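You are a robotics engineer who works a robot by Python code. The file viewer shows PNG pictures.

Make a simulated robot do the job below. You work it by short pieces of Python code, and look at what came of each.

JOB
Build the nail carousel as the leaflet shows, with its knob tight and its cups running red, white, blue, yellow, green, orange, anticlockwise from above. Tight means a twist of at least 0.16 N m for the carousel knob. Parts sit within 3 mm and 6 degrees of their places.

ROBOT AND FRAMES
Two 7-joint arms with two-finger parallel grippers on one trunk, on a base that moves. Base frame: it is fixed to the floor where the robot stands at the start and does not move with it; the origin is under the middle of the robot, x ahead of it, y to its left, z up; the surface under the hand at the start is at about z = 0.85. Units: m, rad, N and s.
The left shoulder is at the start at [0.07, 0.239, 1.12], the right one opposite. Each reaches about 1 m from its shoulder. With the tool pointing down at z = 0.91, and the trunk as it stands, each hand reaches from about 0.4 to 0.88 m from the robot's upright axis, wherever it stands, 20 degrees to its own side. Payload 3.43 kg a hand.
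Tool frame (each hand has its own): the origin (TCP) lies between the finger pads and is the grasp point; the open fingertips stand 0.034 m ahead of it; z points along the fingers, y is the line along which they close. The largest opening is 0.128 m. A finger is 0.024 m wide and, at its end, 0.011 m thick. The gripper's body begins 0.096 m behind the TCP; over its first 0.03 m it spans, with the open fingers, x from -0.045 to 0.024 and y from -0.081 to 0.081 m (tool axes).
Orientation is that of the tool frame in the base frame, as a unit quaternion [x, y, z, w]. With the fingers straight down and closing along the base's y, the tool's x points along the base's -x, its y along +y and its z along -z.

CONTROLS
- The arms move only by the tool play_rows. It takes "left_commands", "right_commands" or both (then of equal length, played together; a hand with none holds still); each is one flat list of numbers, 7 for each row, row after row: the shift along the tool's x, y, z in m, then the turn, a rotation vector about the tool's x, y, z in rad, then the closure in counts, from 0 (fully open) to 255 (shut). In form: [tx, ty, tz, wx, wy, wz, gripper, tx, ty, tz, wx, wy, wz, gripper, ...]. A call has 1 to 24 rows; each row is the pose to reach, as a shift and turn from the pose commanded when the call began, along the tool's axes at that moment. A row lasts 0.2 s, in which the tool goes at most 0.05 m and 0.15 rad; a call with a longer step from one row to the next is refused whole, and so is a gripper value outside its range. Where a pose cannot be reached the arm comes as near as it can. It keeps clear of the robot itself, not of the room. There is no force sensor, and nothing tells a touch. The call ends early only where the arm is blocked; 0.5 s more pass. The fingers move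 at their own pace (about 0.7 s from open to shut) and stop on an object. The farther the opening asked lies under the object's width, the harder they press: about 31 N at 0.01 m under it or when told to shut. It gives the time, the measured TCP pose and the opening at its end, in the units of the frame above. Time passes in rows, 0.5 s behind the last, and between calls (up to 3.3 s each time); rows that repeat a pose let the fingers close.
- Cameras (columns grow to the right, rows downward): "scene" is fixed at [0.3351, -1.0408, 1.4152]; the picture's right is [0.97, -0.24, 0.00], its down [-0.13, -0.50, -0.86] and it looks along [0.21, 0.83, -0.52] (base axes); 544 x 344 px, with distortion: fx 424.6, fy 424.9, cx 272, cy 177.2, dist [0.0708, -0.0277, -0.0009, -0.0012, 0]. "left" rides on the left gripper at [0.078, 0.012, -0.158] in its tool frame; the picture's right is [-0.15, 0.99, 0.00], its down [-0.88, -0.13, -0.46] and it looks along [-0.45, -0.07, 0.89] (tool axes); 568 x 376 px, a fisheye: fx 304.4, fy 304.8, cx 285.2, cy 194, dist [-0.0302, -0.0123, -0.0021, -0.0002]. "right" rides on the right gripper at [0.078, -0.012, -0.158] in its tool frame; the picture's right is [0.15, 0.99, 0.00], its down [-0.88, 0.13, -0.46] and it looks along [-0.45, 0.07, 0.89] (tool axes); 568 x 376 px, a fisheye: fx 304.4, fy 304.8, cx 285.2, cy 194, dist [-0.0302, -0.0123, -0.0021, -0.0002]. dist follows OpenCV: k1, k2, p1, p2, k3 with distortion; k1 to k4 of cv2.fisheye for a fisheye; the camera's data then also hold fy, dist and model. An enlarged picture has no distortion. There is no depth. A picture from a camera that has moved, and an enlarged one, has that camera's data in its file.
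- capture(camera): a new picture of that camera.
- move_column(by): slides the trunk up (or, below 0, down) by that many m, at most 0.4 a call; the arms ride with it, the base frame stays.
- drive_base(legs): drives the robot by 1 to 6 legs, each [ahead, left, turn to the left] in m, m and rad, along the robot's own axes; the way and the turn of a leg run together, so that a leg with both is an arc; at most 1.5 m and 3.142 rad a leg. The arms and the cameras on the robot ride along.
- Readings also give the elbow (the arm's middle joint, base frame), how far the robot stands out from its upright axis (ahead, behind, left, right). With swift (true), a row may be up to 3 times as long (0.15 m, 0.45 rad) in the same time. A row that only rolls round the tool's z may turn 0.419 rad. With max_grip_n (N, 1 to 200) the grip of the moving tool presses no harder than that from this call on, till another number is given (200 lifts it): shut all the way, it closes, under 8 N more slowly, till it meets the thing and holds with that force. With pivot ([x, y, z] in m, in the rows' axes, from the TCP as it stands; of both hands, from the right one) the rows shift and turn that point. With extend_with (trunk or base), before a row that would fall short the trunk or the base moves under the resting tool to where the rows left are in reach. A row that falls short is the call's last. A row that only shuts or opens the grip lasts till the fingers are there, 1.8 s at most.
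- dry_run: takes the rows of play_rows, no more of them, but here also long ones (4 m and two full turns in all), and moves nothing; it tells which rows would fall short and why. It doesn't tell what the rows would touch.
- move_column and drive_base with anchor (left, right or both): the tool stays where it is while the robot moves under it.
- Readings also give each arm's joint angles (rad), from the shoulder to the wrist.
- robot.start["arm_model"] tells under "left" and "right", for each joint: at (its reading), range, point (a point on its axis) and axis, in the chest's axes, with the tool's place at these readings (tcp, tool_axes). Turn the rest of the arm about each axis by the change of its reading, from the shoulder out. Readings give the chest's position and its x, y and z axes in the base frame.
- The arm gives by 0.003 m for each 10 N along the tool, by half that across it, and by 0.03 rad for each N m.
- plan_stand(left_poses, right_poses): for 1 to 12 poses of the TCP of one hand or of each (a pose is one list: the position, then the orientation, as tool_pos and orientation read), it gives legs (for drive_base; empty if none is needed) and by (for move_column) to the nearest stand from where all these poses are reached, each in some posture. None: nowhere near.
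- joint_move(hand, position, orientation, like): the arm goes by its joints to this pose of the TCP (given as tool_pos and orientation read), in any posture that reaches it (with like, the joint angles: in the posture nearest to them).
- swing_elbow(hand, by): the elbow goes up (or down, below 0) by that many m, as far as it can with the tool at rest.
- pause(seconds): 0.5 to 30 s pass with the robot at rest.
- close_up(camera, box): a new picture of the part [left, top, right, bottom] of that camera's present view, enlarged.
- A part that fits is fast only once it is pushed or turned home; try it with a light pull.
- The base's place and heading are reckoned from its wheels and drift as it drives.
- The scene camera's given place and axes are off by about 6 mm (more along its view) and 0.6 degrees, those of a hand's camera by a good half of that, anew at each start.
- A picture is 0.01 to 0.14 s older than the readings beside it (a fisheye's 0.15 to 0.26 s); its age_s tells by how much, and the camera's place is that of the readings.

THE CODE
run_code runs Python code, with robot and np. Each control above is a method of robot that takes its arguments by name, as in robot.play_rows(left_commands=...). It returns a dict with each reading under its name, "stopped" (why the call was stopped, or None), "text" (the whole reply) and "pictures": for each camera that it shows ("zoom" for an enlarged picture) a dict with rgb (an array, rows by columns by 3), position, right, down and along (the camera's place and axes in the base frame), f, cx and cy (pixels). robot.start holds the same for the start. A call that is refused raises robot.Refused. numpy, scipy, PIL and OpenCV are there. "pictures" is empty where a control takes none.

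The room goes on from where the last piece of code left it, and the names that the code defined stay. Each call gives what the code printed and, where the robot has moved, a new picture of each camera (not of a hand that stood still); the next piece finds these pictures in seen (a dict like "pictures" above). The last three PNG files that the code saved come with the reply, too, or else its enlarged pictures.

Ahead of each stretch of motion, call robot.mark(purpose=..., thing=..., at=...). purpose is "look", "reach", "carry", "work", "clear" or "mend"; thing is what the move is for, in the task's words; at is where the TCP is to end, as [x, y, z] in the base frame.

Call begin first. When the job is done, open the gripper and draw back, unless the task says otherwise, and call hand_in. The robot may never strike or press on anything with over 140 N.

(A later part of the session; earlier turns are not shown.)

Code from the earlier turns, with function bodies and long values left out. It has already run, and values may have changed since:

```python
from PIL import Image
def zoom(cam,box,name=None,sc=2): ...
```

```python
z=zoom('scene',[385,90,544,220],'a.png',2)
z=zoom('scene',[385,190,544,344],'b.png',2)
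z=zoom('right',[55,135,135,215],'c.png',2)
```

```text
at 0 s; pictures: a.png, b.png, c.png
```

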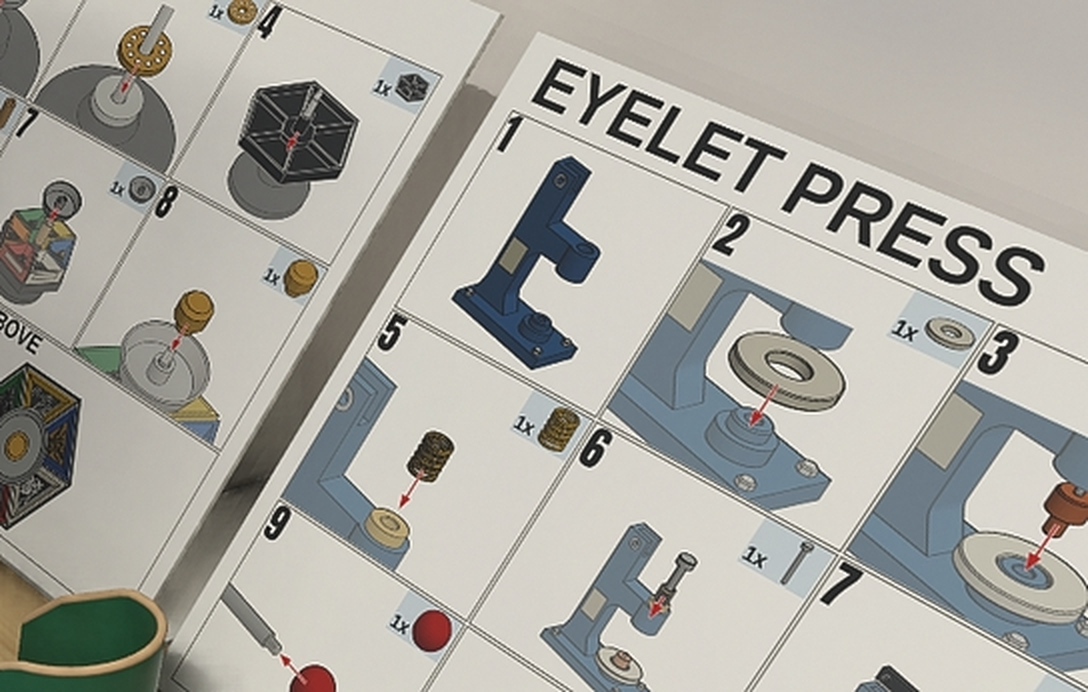

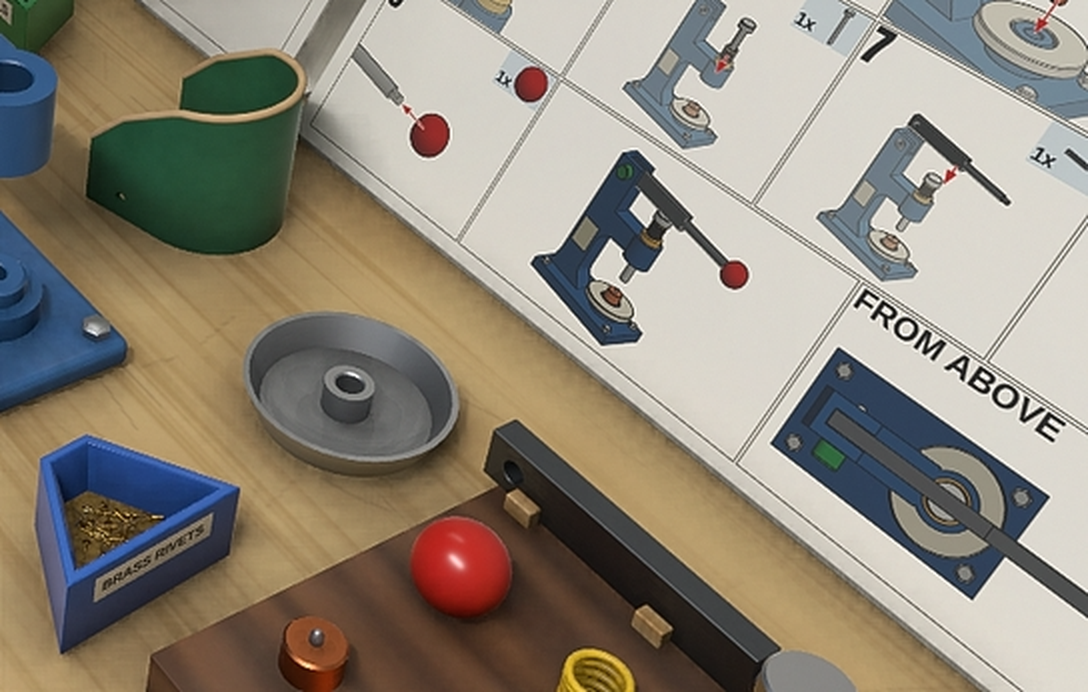

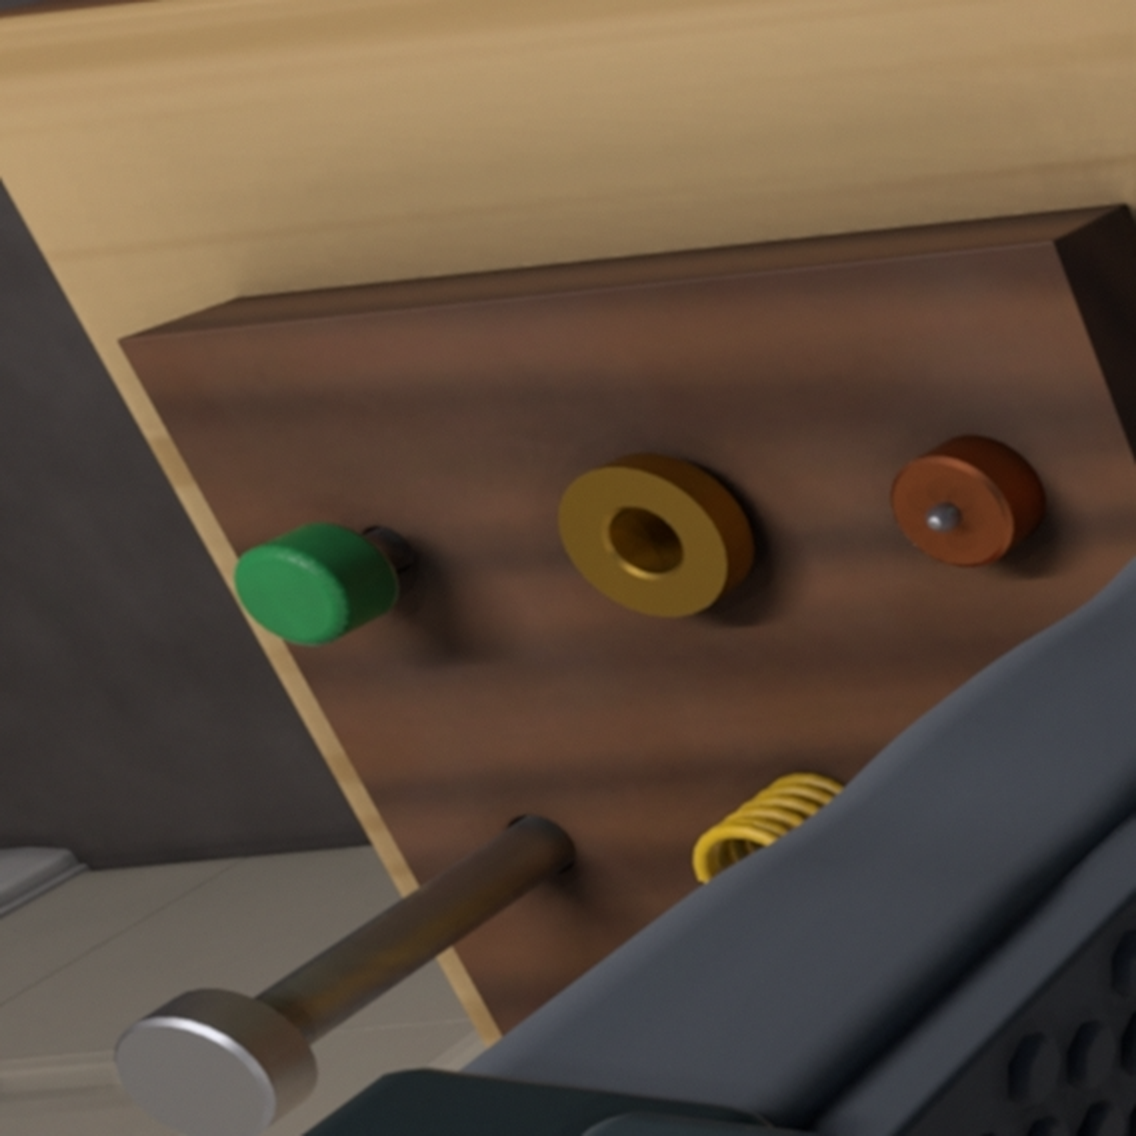

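```python
import cv2
from scipy.spatial.transform import Rotation as R
from scipy.optimize import least_squares
np.set_printoptions(precision=4,suppress=True)
def camR(p): return np.array([p['right'],p['down'],p['along']],float)
def proj(p,X):
    X=np.asarray(X,float); sh=X.shape[:-1]; X=X.reshape(-1,3)
    c=(X-p['position'])@camR(p).T
    fx=p['f']; fy=p.get('fy',fx); m=p.get('model')
    if m=='fisheye':
        r=np.hypot(c[:,0],c[:,1])+1e-12; th=np.arctan2(r,c[:,2]); k=p['dist']
        td=th*(1+k[0]*th**2+k[1]*th**4+k[2]*th**6+k[3]*th**8)
        x=c[:,0]/r*td; y=c[:,1]/r*td
        x[th>1.35]=1e3
    else:
        x=c[:,0]/c[:,2]; y=c[:,1]/c[:,2]
        if m=='radial':
            k=p['dist']; r2=x*x+y*y; s=1+k[0]*r2+k[1]*r2**2+k[4]*r2**3
            x,y=x*s+2*k[2]*x*y+k[3]*(r2+2*x*x), y*s+k[2]*(r2+2*y*y)+2*k[3]*x*y
            x[r2>1.0]=1e3
        x[c[:,2]<=0]=1e3
    return np.stack([fx*x+p['cx'],fy*y+p['cy']],-1).reshape(sh+(2,))
def ray(p,uv):
    uv=np.asarray(uv,float).reshape(-1,2)
    fx=p['f']; fy=p.get('fy',fx); m=p.get('model')
    x=(uv[:,0]-p['cx'])/fx; y=(uv[:,1]-p['cy'])/fy
    if m=='fisheye':
        td=np.hypot(x,y)+1e-12; th=td.copy(); k=p['dist']
        for i in range(20): th=td/(1+k[0]*th**2+k[1]*th**4+k[2]*th**6+k[3]*th**8)
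        d=np.stack([x/td*np.sin(th),y/td*np.sin(th),np.cos(th)],-1)
    elif m=='radial':
        K=np.array([[fx,0,p['cx']],[0,fy,p['cy']],[0,0,1]])
        q=cv2.undistortPoints(uv.reshape(-1,1,2),K,np.array(p['dist'])).reshape(-1,2)
        d=np.c_[q,np.ones(len(q))]
    else: d=np.c_[x,y,np.ones(len(x))]
    d=d@np.linalg.inv(camR(p)).T
    return d/np.linalg.norm(d,axis=1,keepdims=True)
def onz(p,uv,z):
    d=ray(p,uv); t=(z-p['position'][2])/d[:,2]
    o=p['position']+d*t[:,None]
    return o[0] if len(o)==1 else o
def tri(obs):
    A=np.zeros((3,3)); b=np.zeros(3)
    L=[]
    for p,uv in obs:
        d=ray(p,uv)[0]; M=np.eye(3)-np.outer(d,d); A+=M; b+=M@p['position']; L.append((M,p['position']))
    X=np.linalg.solve(A,b)
    return X,[round(float(np.linalg.norm(M@(X-o))),4) for M,o in L]
def ortho(p,z,xr,yr,res=0.001,grid=0.05):
    xs=np.arange(xr[1],xr[0],-res); ys=np.arange(yr[1],yr[0],-res)
    Y,X=np.meshgrid(ys,xs)
    uv=proj(p,np.stack([X,Y,np.full_like(X,z)],-1)).astype(np.float32)
    im=cv2.remap(p['rgb'],uv[...,0],uv[...,1],cv2.INTER_CUBIC)
    im=np.ascontiguousarray(im)
    if grid:
        ov=im.copy()
        for x in np.arange(np.ceil(xr[0]/grid)*grid,xr[1],grid):
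            r=int(round((xr[1]-x)/res)); cv2.line(ov,(0,r),(im.shape[1],r),(0,255,255),1); cv2.putText(im,'%.3f'%x,(0,r-2),0,0.4,(255,255,255),1);cv2.putText(ov,'%.3f'%x,(0,r-2),0,0.4,(255,255,255),1)
        for y in np.arange(np.ceil(yr[0]/grid)*grid,yr[1],grid):
            c=int(round((yr[1]-y)/res)); cv2.line(ov,(c,0),(c,im.shape[0]),(0,255,255),1); cv2.putText(im,'%.2f'%y,(c+2,10),0,0.35,(255,255,255),1);cv2.putText(ov,'%.2f'%y,(c+2,10),0,0.35,(255,255,255),1)
        im=cv2.addWeighted(im,0.75,ov,0.25,0)
    return im
def save(im,n): Image.fromarray(im).save(n)
P0={k:robot.capture(camera=k)['pictures'][k] for k in ['scene','left','right']}
ims=[ortho(P0[k],0.85,(0.25,0.9),(-0.9,0.9),0.00125,0.1) for k in ['scene','left','right']]
save(ims[0],'a.png');save(ims[1],'b.png');save(ims[2],'c.png')
```

```text
at 0 s; pictures: a.png, b.png, c.png
```

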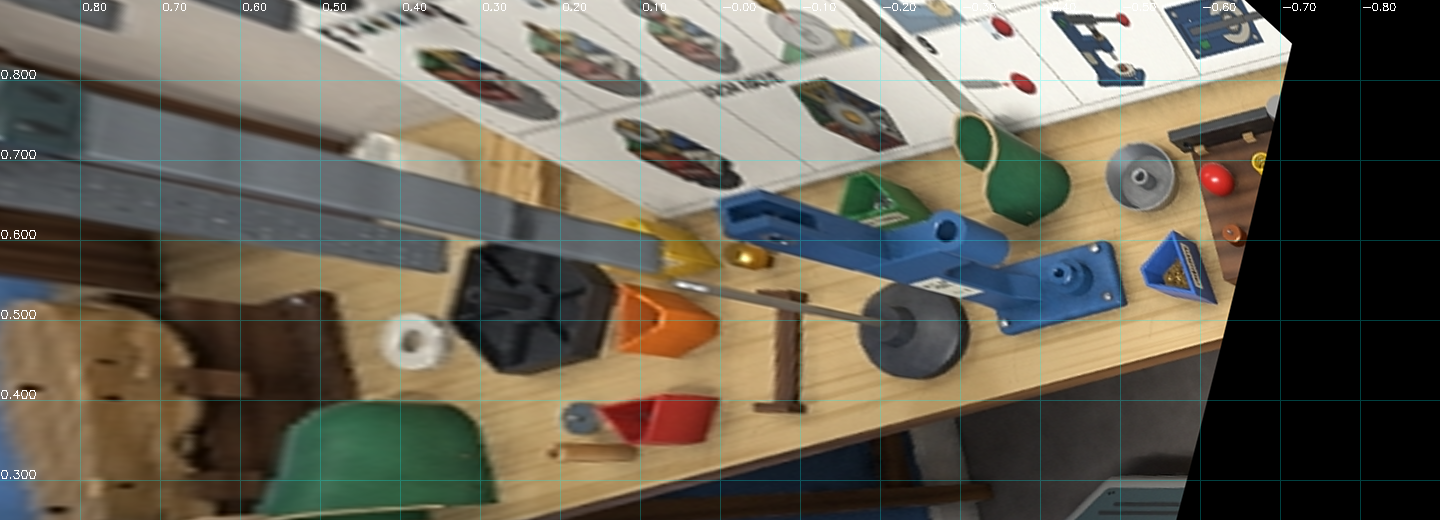

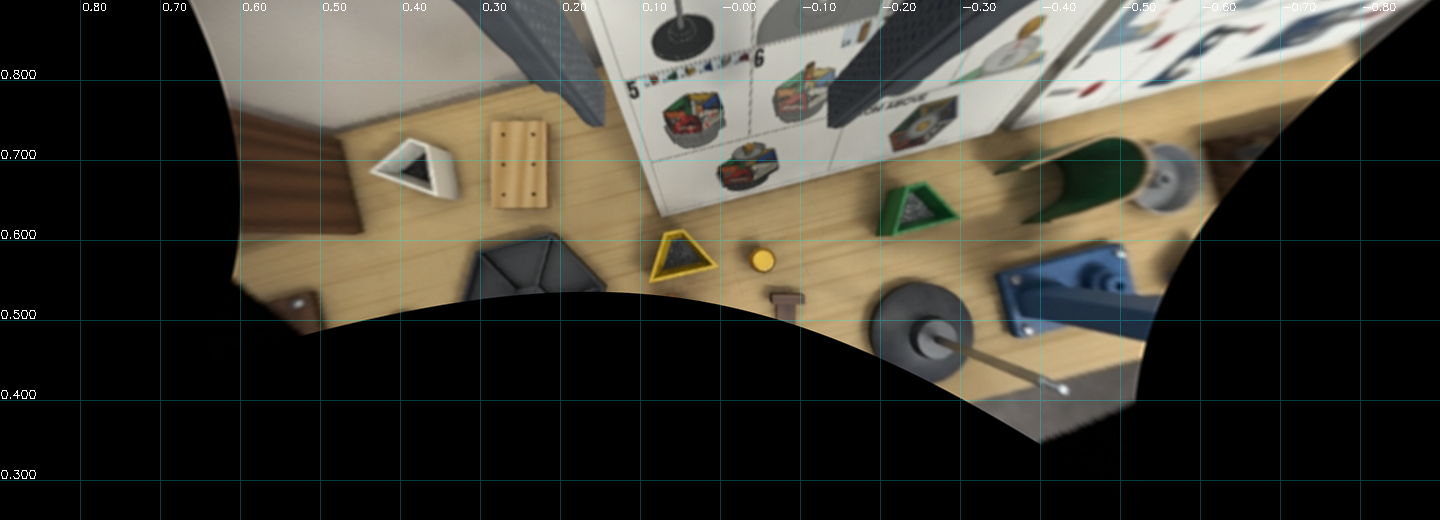

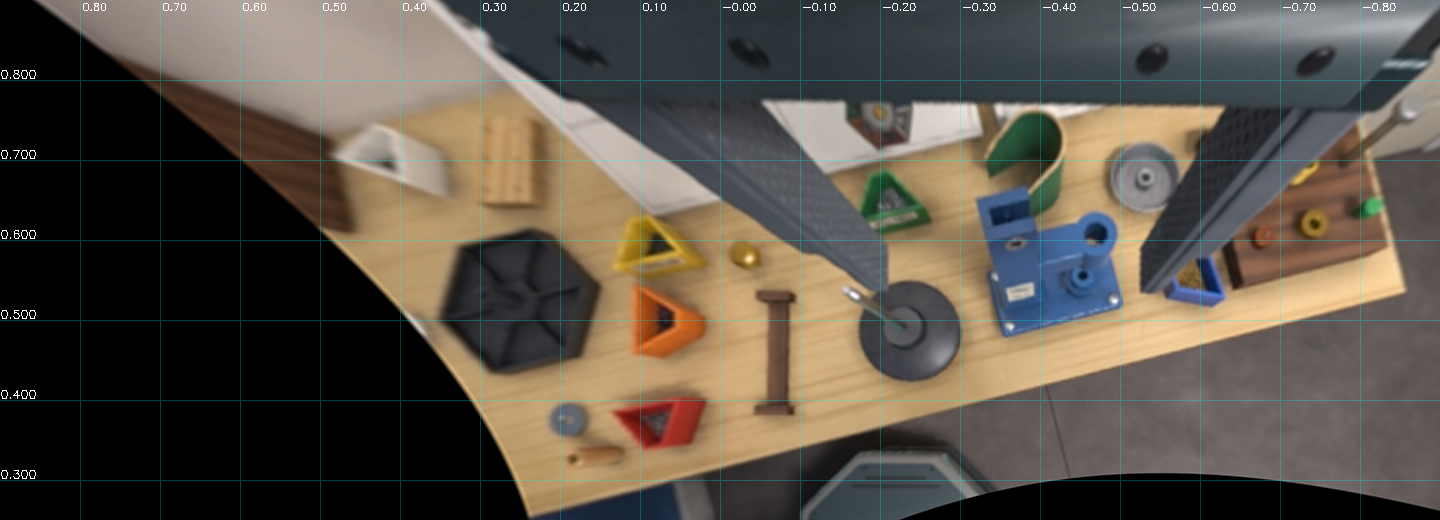

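```python
z1=zoom('left',[420,0,568,100],'a.png',2)
z2=zoom('left',[150,0,450,100],'b.png',2)
z3=zoom('right',[500,60,568,220],'c.png',2)
```

```text
at 0 s; pictures: a.png, b.png, c.png
```

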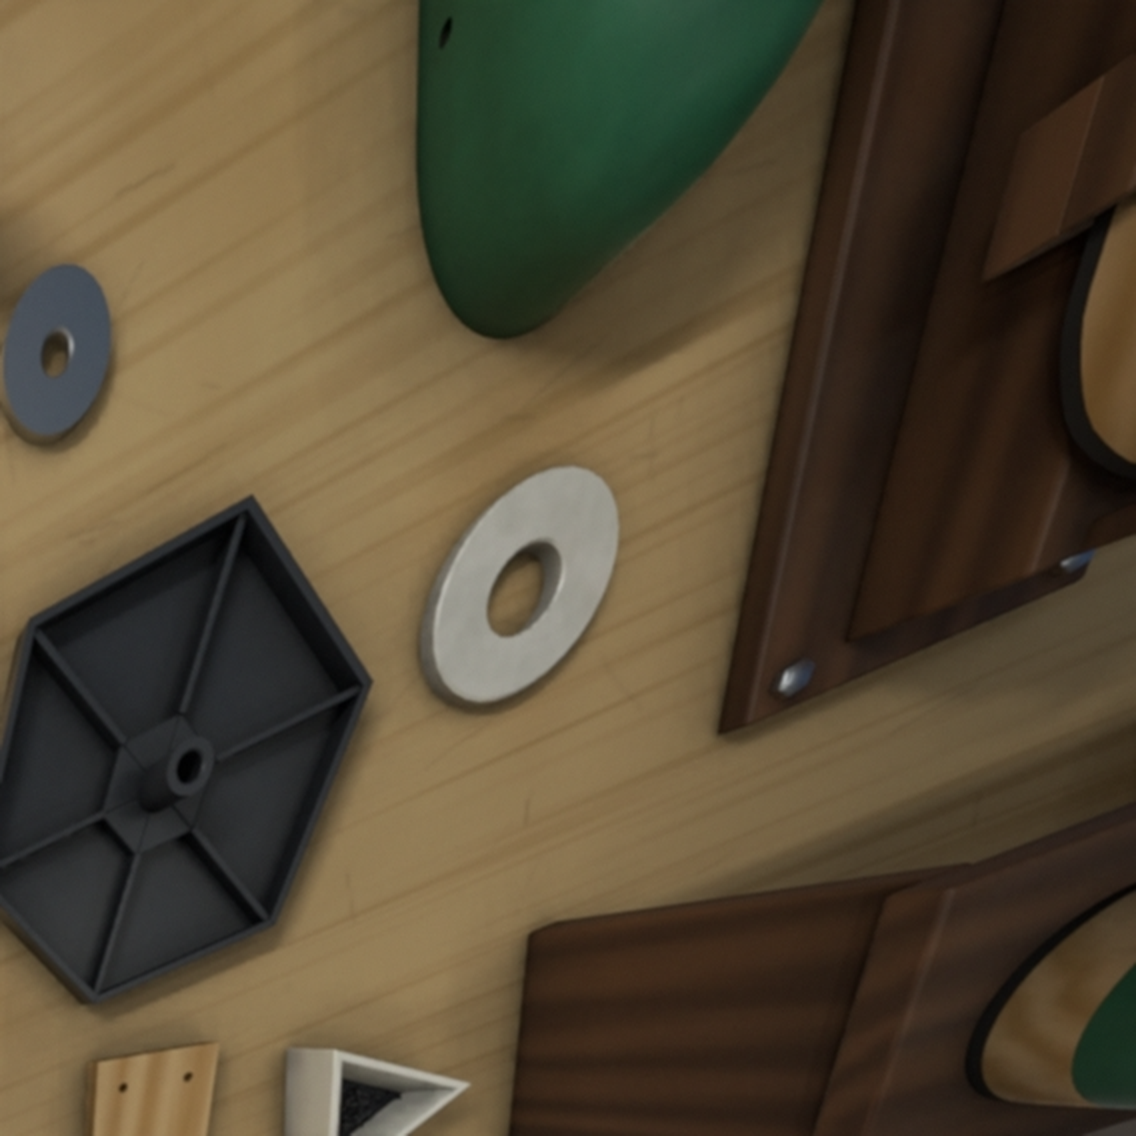

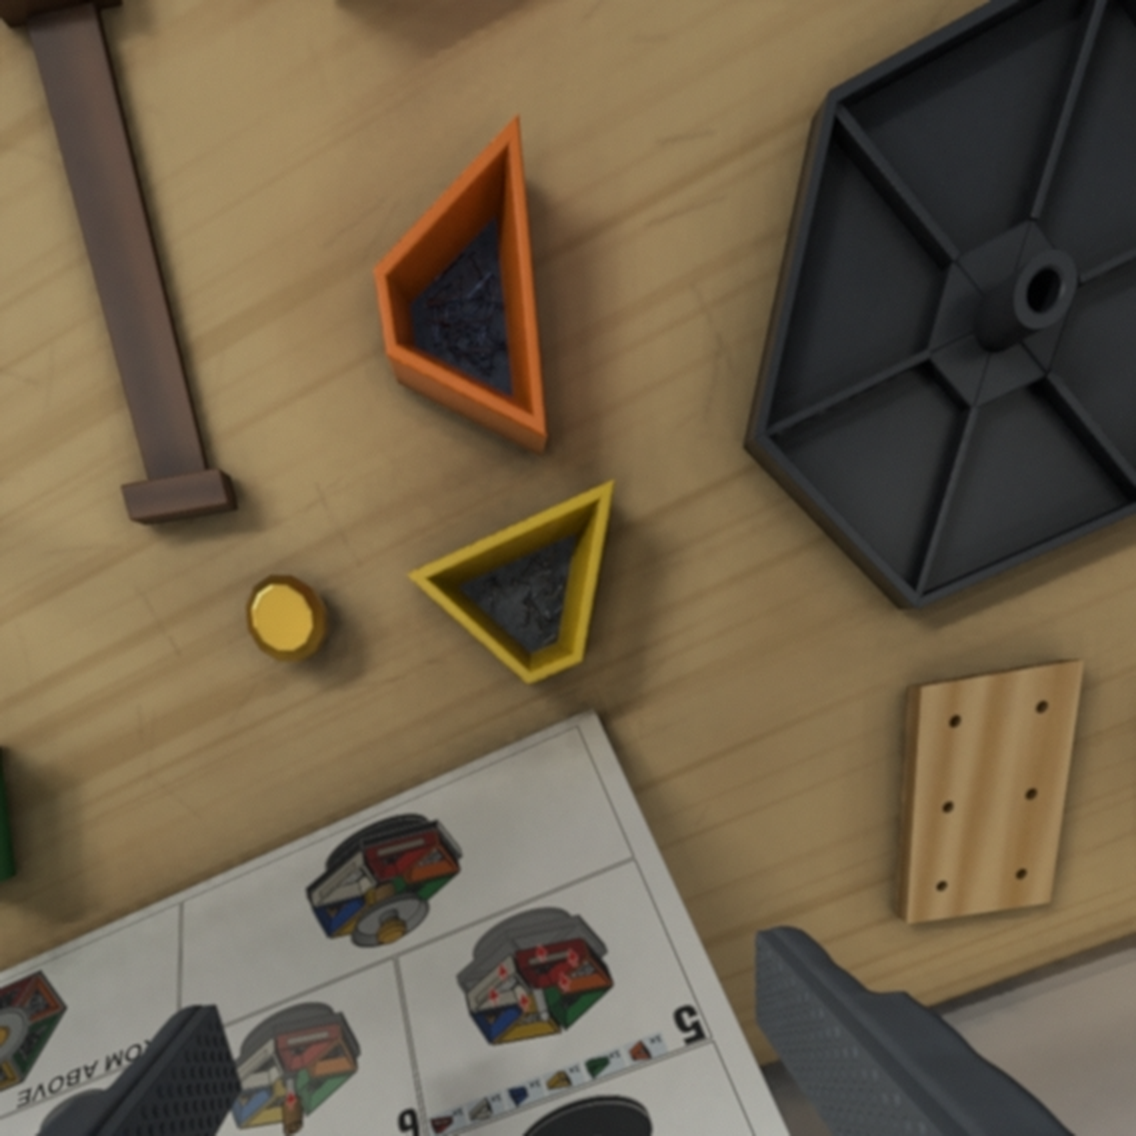

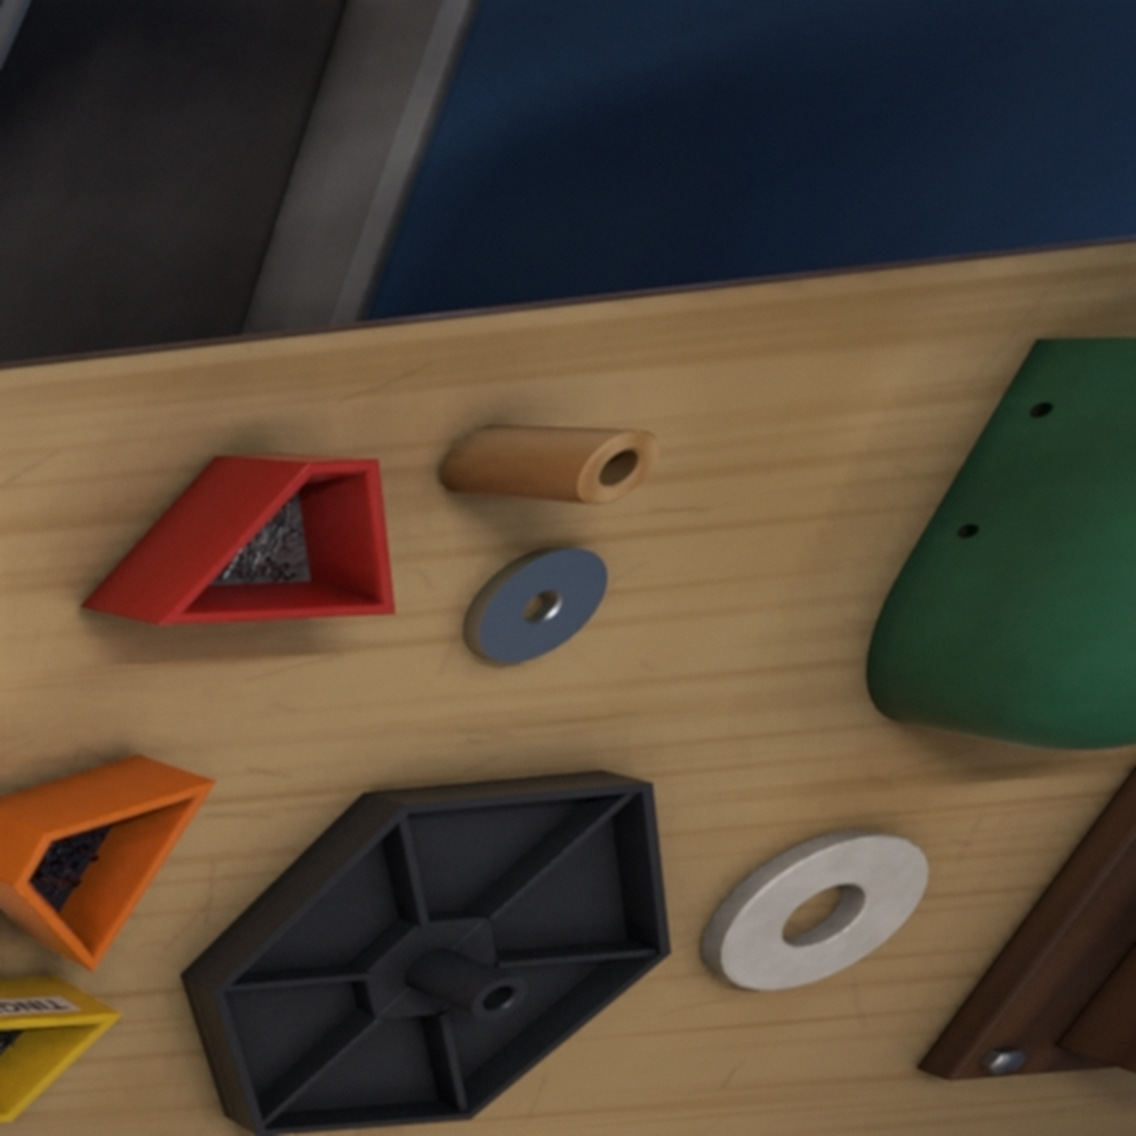

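```python
def zz(cam,box,sc=2):
    p=dict(robot.close_up(camera=cam,box=box)['pictures']['zoom'])
    if sc!=1:
        im=Image.fromarray(p['rgb']); p['rgb']=np.array(im.resize((im.width*sc,im.height*sc),Image.BICUBIC))
        p['f']*=sc; p['cx']=(p['cx']+0.5)*sc-0.5; p['cy']=(p['cy']+0.5)*sc-0.5
    p['cam']=cam
    return p
S1=zz('scene',[150,90,250,170]); S2=zz('scene',[300,250,420,340]); S3=zz('scene',[270,160,400,260])
L1=zz('left',[0,0,190,220]); L2=zz('left',[350,0,568,190]); L3=zz('left',[150,0,450,100])
R1=zz('right',[500,60,568,220]); R2=zz('right',[320,70,480,250]); R3=zz('right',[190,100,340,280]); R4=zz('right',[40,100,230,250])
for p in (S1,L1,R1): print({a:b for a,b in p.items() if a!='rgb'})
pts={
'tip':[(S1,(992,474)),(L1,(294,605)),(R2,(504,667))],
'sleeve':[(S1,(331,355)),(L2,(121,50)),(R1,(618,467))],
'washer':[(S1,(458,378)),(L2,(227,297)),(R1,(543,605))],
'ring':[(S1,(653,140)),(L2,(621,494)),(R1,(824,914))],
'hub':[(S1,(825,200)),(L2,(337,645)),(R1,(499,997))],
'redA':[(S1,(374,468)),(L1,(1017,152)),(R1,(379,461))],
'redB':[(S1,(390,492)),(L1,(970,178)),(R1,(305,464))],
'redC':[(S1,(578,503)),(L1,(959,376)),(R1,(163,623))],
'redD':[(S1,(503,403)),(L1,(1116,291)),(R1,(394,613))],
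'redCb':[(S1,(584,602)),(L1,(972,427)),(R1,(83,605))],
'orA':[(S1,(711,412)),(L3,(518,116)),(R1,(214,781))],
'orB':[(S1,(826,472)),(L3,(374,272))],
'orC':[(S1,(891,468)),(L3,(386,352))],
'orD':[(S1,(952,392)),(L3,(547,440)),(R1,(92,969))],
'trayA':[(S1,(585,253)),(L2,(389,419)),(R1,(652,783))],
'trayB':[(S1,(677,344)),(L2,(204,523))],
'trayC':[(S1,(729,175)),(L2,(491,575)),(R1,(669,953))],
'bolt1':[(S3,(83,505)),(R3,(787,180)),(L1,(443,733))],
'bolt2':[(S2,(96,178)),(R3,(285,232))],
'bolt3':[(S2,(309,93)),(L1,(395,905))],
'guide':[(S3,(368,324)),(R3,(353,513))],
'anvil':[(S3,(347,622)),(R3,(421,351)),(L1,(355,846))],
'dishhub':[(S2,(741,190)),(R3,(132,698)),(L1,(421,1021))],
}
for k,o in pts.items(): print(k,*tri(o))
```

```text
{'position': array([ 0.3351, -1.0408,  1.4152]), 'right': array([ 0.9703, -0.2418,  0.    ]), 'down': array([-0.1253, -0.5029, -0.8552]), 'along': array([ 0.2068,  0.8298, -0.5183]), 'f': 3682.2, 'cx': 1164.9, 'cy': 753.3, 'age_s': 0.062, 'cam': 'scene'}
{'position': array([0.5995, 0.0349, 1.2608]), 'right': array([0.145 , 0.9894, 0.0004]), 'down': array([ 0.8812, -0.1294,  0.4548]), 'along': array([ 0.4501, -0.0655, -0.8906]), 'f': 498.2, 'cx': 1068.5, 'cy': 1068.5, 'age_s': 0.155, 'cam': 'left'}
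{'position': array([ 0.3824, -0.4008,  1.3215]), 'right': array([-0.1466,  0.9892,  0.0018]), 'down': array([0.8813, 0.1298, 0.4542]), 'along': array([ 0.4491,  0.0682, -0.8909]), 'f': 1189.8, 'cx': -986.3, 'cy': 976.1, 'age_s': 0.204, 'cam': 'right'}
tip [ 0.4872 -0.2442  1.0096] [0.005, 0.0029, 0.0049]
sleeve [0.3339 0.1243 0.8925] [0.0055, 0.0017, 0.0053]
washer [0.3768 0.1814 0.8527] [0.0055, 0.0017, 0.0056]
ring [0.4736 0.3913 0.8531] [0.0059, 0.002, 0.0064]
hub [0.5205 0.2349 0.8849] [0.0054, 0.0019, 0.0064]
redA [0.343  0.0517 0.8851] [0.0058, 0.002, 0.006]
redB [0.3471 0.0294 0.8856] [0.0046, 0.0017, 0.0044]
redC [0.4028 0.0109 0.8853] [0.0063, 0.0024, 0.0058]
redD [0.3873 0.0903 0.8848] [0.006, 0.0021, 0.0058]
redCb [0.4025 0.0114 0.8492] [0.0057, 0.0023, 0.0059]
orA [0.4538 0.0653 0.8844] [0.0048, 0.0017, 0.0054]
orB [0.4835 0.0104 0.8812] [0.0016, 0.0016]
orC [0.5045 0.01   0.8801] [0.0016, 0.0016]
orD [0.5356 0.0654 0.8821] [0.0045, 0.0023, 0.0061]
trayA [0.4319 0.2595 0.8628] [0.0058, 0.0018, 0.0065]
trayB [0.4548 0.1692 0.8583] [0.002, 0.002]
trayC [0.4974 0.3269 0.8608] [0.0054, 0.0019, 0.0067]
bolt1 [ 0.4928 -0.3656  0.8638] [0.0037, 0.0044, 0.003]
bolt2 [ 0.5276 -0.4897  0.8564] [0.0013, 0.0013]
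bolt3 [ 0.5855 -0.4825  0.8649] [0.0006, 0.0006]
guide [ 0.5503 -0.4504  0.9737] [0.0011, 0.0011]
anvil [ 0.5469 -0.4536  0.8807] [0.0032, 0.005, 0.0039]
dishhub [ 0.6744 -0.5317  0.8612] [0.0023, 0.004, 0.0035]
at 0 s; pictures: 038_zoom.png, 039_zoom.png, 040_zoom.png
```

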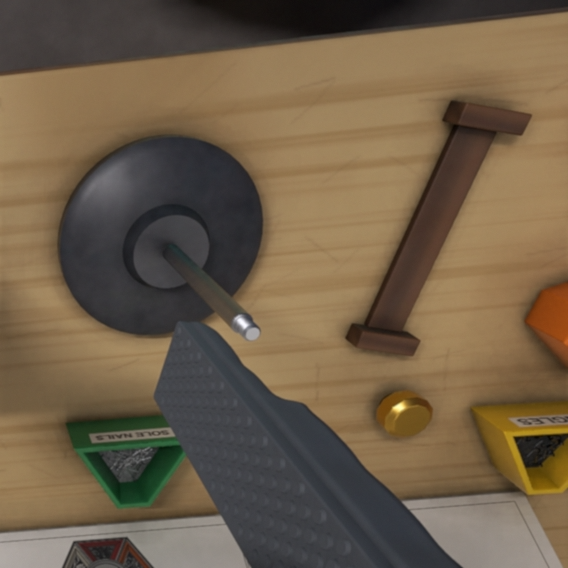

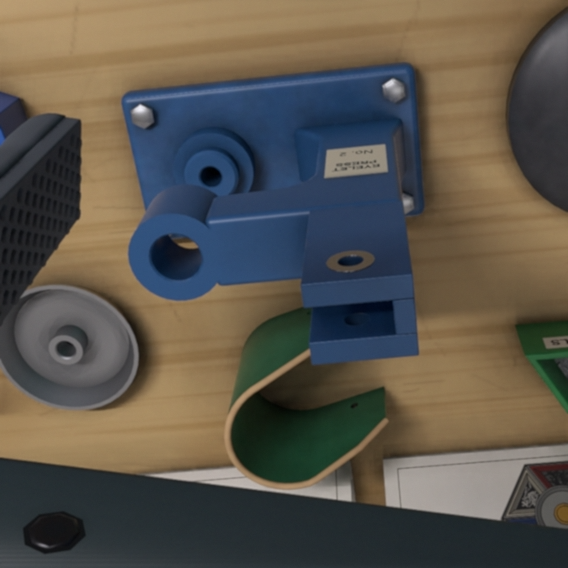

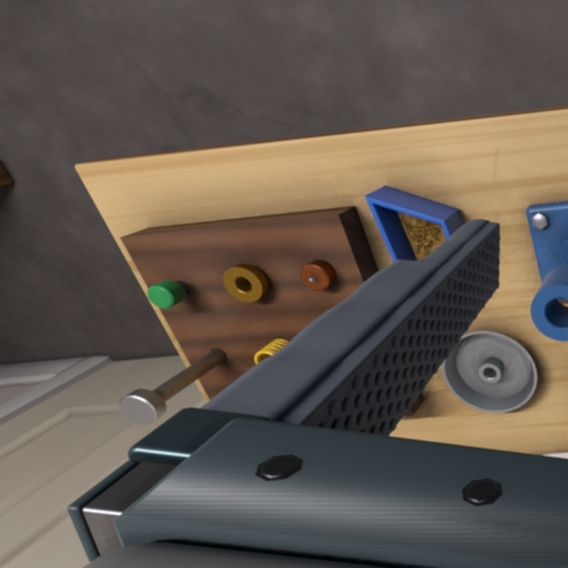

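```python
st=robot.start
def pose(r,h): return np.array(r[h+'_tool_pos'],float),R.from_quat(r[h+'_orientation'])
def draw(p,curves,col=(0,255,0),im=None):
    im=np.ascontiguousarray(p['rgb'].copy()) if im is None else im
    for c in curves:
        uv=proj(p,np.array(c))
        if np.abs(uv).max()>2e4: continue
        if len(uv)==1: cv2.drawMarker(im,tuple(int(round(a)) for a in uv[0]),col,cv2.MARKER_CROSS,10,1)
        else: cv2.polylines(im,[np.round(uv*16).astype(np.int32)],False,col,1,cv2.LINE_AA,4)
    return im
def fingers(pos,rot,w):
    out=[]
    for s in (-1,1):
        y=s*w/2; y2=s*(w/2+0.011)
        out.append([[-.012,y,-.03],[-.012,y,.034],[.012,y,.034],[.012,y,-.03]])
        out.append([[-.012,y,.034],[-.012,y2,.034],[.012,y2,.034],[.012,y,.034]])
    return [pos+rot.apply(np.array(c)) for c in out]
FL=[zz('left',[155,155,215,215],1),zz('left',[360,130,420,190],1)]
FR=[zz('right',[155,120,215,180],1),zz('right',[360,150,420,210],1)]
SF=zz('scene',[225,60,335,150],2)
fl=fingers(*pose(st,'left'),0.128); fr=fingers(*pose(st,'right'),0.128)
save(np.hstack([draw(p,fl) for p in FL]),'a.png')
save(np.hstack([draw(p,fr) for p in FR]),'b.png')
save(draw(SF,fl+fr),'c.png')
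```

```text
at 0 s; pictures: a.png, b.png, c.png
```

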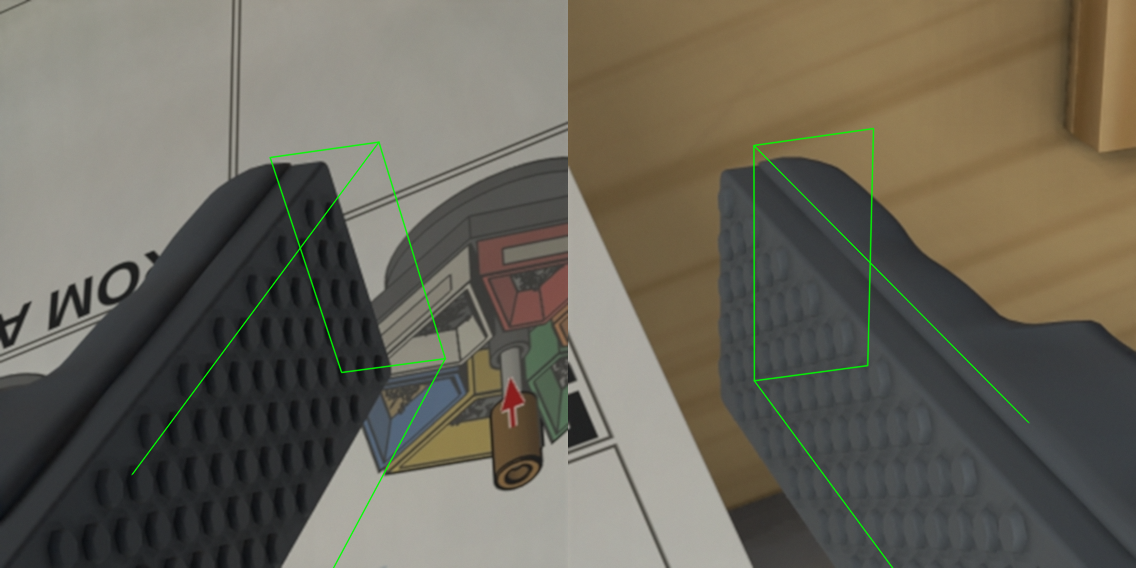

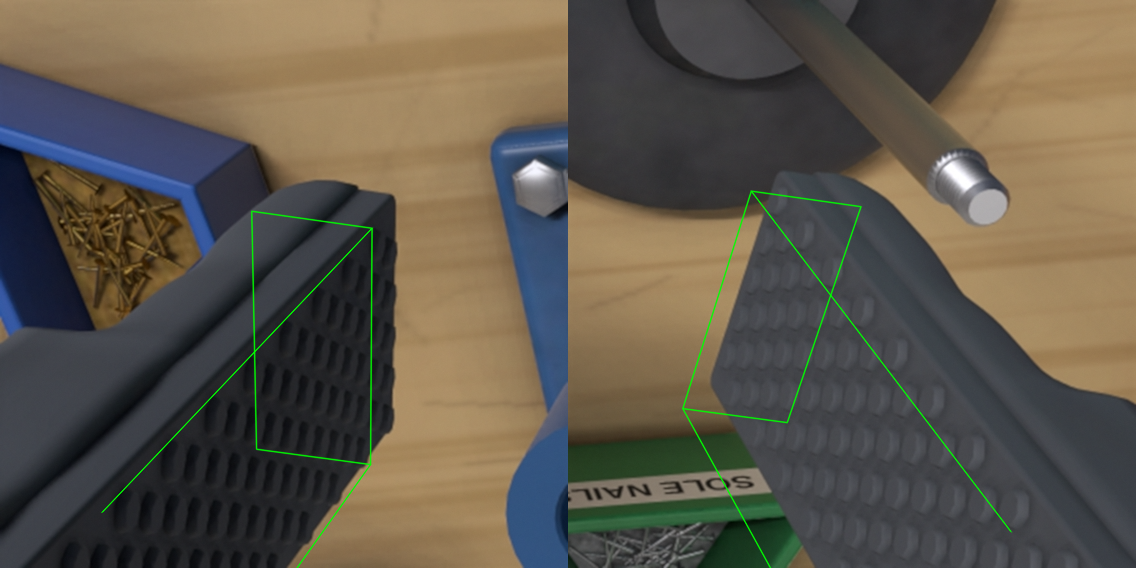

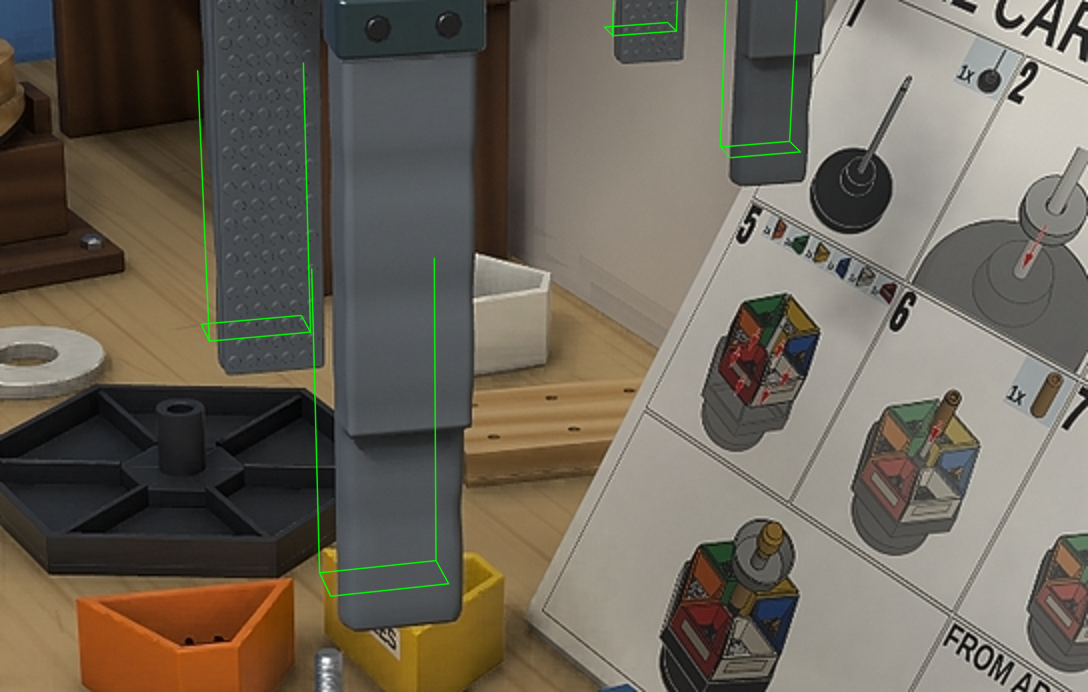

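```python
CAL={c:np.zeros(6) for c in ['scene','left','right']}
def cor(p,cal=None,extra=None):
    d=(CAL if cal is None else cal)[p['cam']].copy()
    if extra is not None: d=d+extra
    Rc=camR(p); u,s,vt=np.linalg.svd(Rc); Rc=u@vt
    q=dict(p); q['position']=np.array(p['position'])+Rc.T@d[:3]
    Rn=R.from_rotvec(d[3:]).as_matrix()@Rc
    q['right'],q['down'],q['along']=Rn
    return q
def tp(r,h,v):
    p,ro=pose(r,h); return p+ro.apply(v)
known=[]
w=0.064
for h,F,uv in (('left',FL,[(326,162),(392,377),(153,170),(153,400)]),('right',FR,[(394,195),(392,428),(210,172),(142,382)])):
    for i,v in enumerate([[.012,-w,.034],[-.012,-w,.034],[.012,w,.034],[-.012,w,.034]]):
        known.append((F[i//2],uv[i],tp(st,h,v),0.0006))
known+=[(SF,(218,375),tp(st,'right',[.012,w,.034]),0.0008),(SF,(324,367),tp(st,'right',[-.012,w,.034]),0.0008),
        (SF,(614,64),tp(st,'left',[.012,w,.034]),0.001),(SF,(684,60),tp(st,'left',[-.012,w,.034]),0.001)]
def rerr(p,uv,X):
    d=ray(p,uv)[0]; v=X-p['position']; e=v-d*(v@d)
    return e
def BA(pts,known):
    names=list(pts); X0=np.array([tri([(cor(p),uv) for p,uv in pts[n]])[0] for n in names])
    cams=['scene','left','right']
    def f(x):
        cal={c:x[6*i:6*i+6] for i,c in enumerate(cams)}; X=x[18:].reshape(-1,3); out=[]; cc={}
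        def C(p):
            if id(p) not in cc: cc[id(p)]=cor(p,cal)
            return cc[id(p)]
        for n,Xi in zip(names,X):
            for p,uv in pts[n]: out.append(rerr(C(p),uv,Xi)/0.0007)
        for p,uv,Xi,s in known: out.append(rerr(C(p),uv,Xi)/s)
        out.append(cal['scene']/[.004,.004,.008,.007,.007,.007])
        for c in cams[1:]: out.append(cal[c]/[.0025,.0025,.004,.004,.004,.004])
        return np.concatenate(out)
    s=least_squares(f,np.r_[np.concatenate([CAL[c] for c in cams]),X0.ravel()],loss='soft_l1',x_scale=0.001)
    for i,c in enumerate(cams): CAL[c]=s.x[6*i:6*i+6]
    return s
s=BA(pts,known); print(CAL)
def T(obs): return tri([(cor(p),uv) for p,uv in obs])
for k,o in pts.items(): print(k,*T(o))
for p,uv,X,_ in known: print(p['cam'],rerr(cor(p),uv,X))
for h in ('left','right'):
    p,ro=pose(st,h); print(h,ro.inv().apply(P0[h]['position']-p))
```

```text
{'scene': array([-0.003 , -0.0029, -0.0073, -0.0044, -0.0013,  0.002 ]), 'left': array([ 0.0038, -0.0014,  0.0021, -0.0037, -0.0012,  0.0046]), 'right': array([-0.002 ,  0.0029,  0.0006, -0.001 ,  0.0009,  0.0052])}
tip [ 0.488  -0.2416  1.0113] [0.0004, 0.0002, 0.0003]
sleeve [0.3339 0.1246 0.8959] [0.0006, 0.0004, 0.0003]
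washer [0.3768 0.1806 0.8572] [0.0004, 0.0002, 0.0004]
ring [0.4725 0.3839 0.8614] [0.0003, 0.0003, 0.0]
hub [0.5196 0.2318 0.8916] [0.0003, 0.0002, 0.0002]
redA [0.343  0.0527 0.888 ] [0.0005, 0.0004, 0.0006]
redB [0.3472 0.0306 0.8885] [0.0012, 0.0003, 0.0012]
redC [0.403  0.0124 0.8883] [0.001, 0.0008, 0.0002]
redD [0.3874 0.091  0.8884] [0.0003, 0.0003, 0.0002]
redCb [0.4026 0.0126 0.8524] [0.0005, 0.0006, 0.0003]
orA [0.4539 0.0661 0.8883] [0.0005, 0.0002, 0.0005]
orB [0.4837 0.0145 0.8882] [0.0001, 0.0001]
orC [0.5046 0.0142 0.8873] [0.0004, 0.0004]
orD [0.5354 0.0662 0.8865] [0.0004, 0.0007, 0.0006]
trayA [0.4316 0.2568 0.8687] [0.0002, 0.0004, 0.0005]
trayB [0.4548 0.1694 0.8674] [0.0001, 0.0001]
trayC [0.4963 0.3212 0.8686] [0.0009, 0.0004, 0.0007]
bolt1 [ 0.4937 -0.3635  0.8655] [0.0003, 0.0006, 0.0007]
bolt2 [ 0.5272 -0.4905  0.8647] [0.0001, 0.0001]
bolt3 [ 0.5871 -0.4755  0.8654] [0.0003, 0.0003]
guide [ 0.549  -0.4511  0.9822] [0.0003, 0.0003]
anvil [ 0.5483 -0.4513  0.8822] [0.0002, 0.0004, 0.0005]
dishhub [ 0.6764 -0.5292  0.8622] [0.0003, 0.0002, 0.0003]
left [-0.0002  0.0004 -0.0002]
left [ 0.0001  0.0006 -0.0002]
left [-0.0003 -0.0003 -0.0002]
left [ 0.0003 -0.0002  0.0001]
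right [-0.0001  0.0001 -0.0001]
right [ 0.0004 -0.      0.0002]
right [-0.0006 -0.0002 -0.0003]
right [ 0.0003 -0.0004  0.    ]
scene [0.0008 0.0001 0.0005]
scene [-0.0006  0.0004  0.0007]
scene [ 0.001  -0.0003 -0.0001]
scene [-0.0014  0.0005  0.0001]
left [ 0.0777  0.0096 -0.1592]
right [ 0.0778 -0.0118 -0.1573]
at 0 s; pictures: none, as the robot has not moved
```

```python
def circ(c,r,n=60,rot=None,a0=0,a1=2*np.pi):
    a=np.linspace(a0,a1,n+1); v=np.c_[r*np.cos(a),r*np.sin(a),0*a]
    if rot is not None: v=rot.apply(v)
    return np.array(c)+v
def look(cam,X,size,sc=1,ref=None):
    # enlarged picture around world point X, size in px of the plain picture
    p=ref if ref is not None else robot.capture(camera=cam)['pictures'][cam]
    p=dict(p,cam=cam); u,v=proj(cor(p),np.array(X,float))
    H,W=p['rgb'].shape[:2]
    hw=size/2; hh=hw*(344/544 if cam=='scene' else 1)
    u=np.clip(u,hw,W-hw); v=np.clip(v,hh,H-hh)
    return zz(cam,[float(u-hw),float(v-hh),float(u+hw),float(v+hh)],sc)
def D(p,curves,col=(0,255,0)): return draw(cor(p),curves,col)
SP=np.array([0.488,-0.2416])
a=look('scene',[*SP,0.87],80,2); b=look('right',[*SP,0.9],90,2); c=look('scene',[*SP,1.0],45,2)
cur=[circ([*SP,0.851],0.06),circ([*SP,0.863],0.06),circ([*SP,0.88],0.022),circ([*SP,0.88],0.005),circ([*SP,1.0],0.005),circ([*SP,1.0113],0.003)]
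save(D(a,cur),'a.png');save(D(b,cur),'b.png');save(D(c,cur),'c.png')
Sa,Rb,Sc=a,b,c
```

```text
at 0 s; pictures: a.png, b.png, c.png
```

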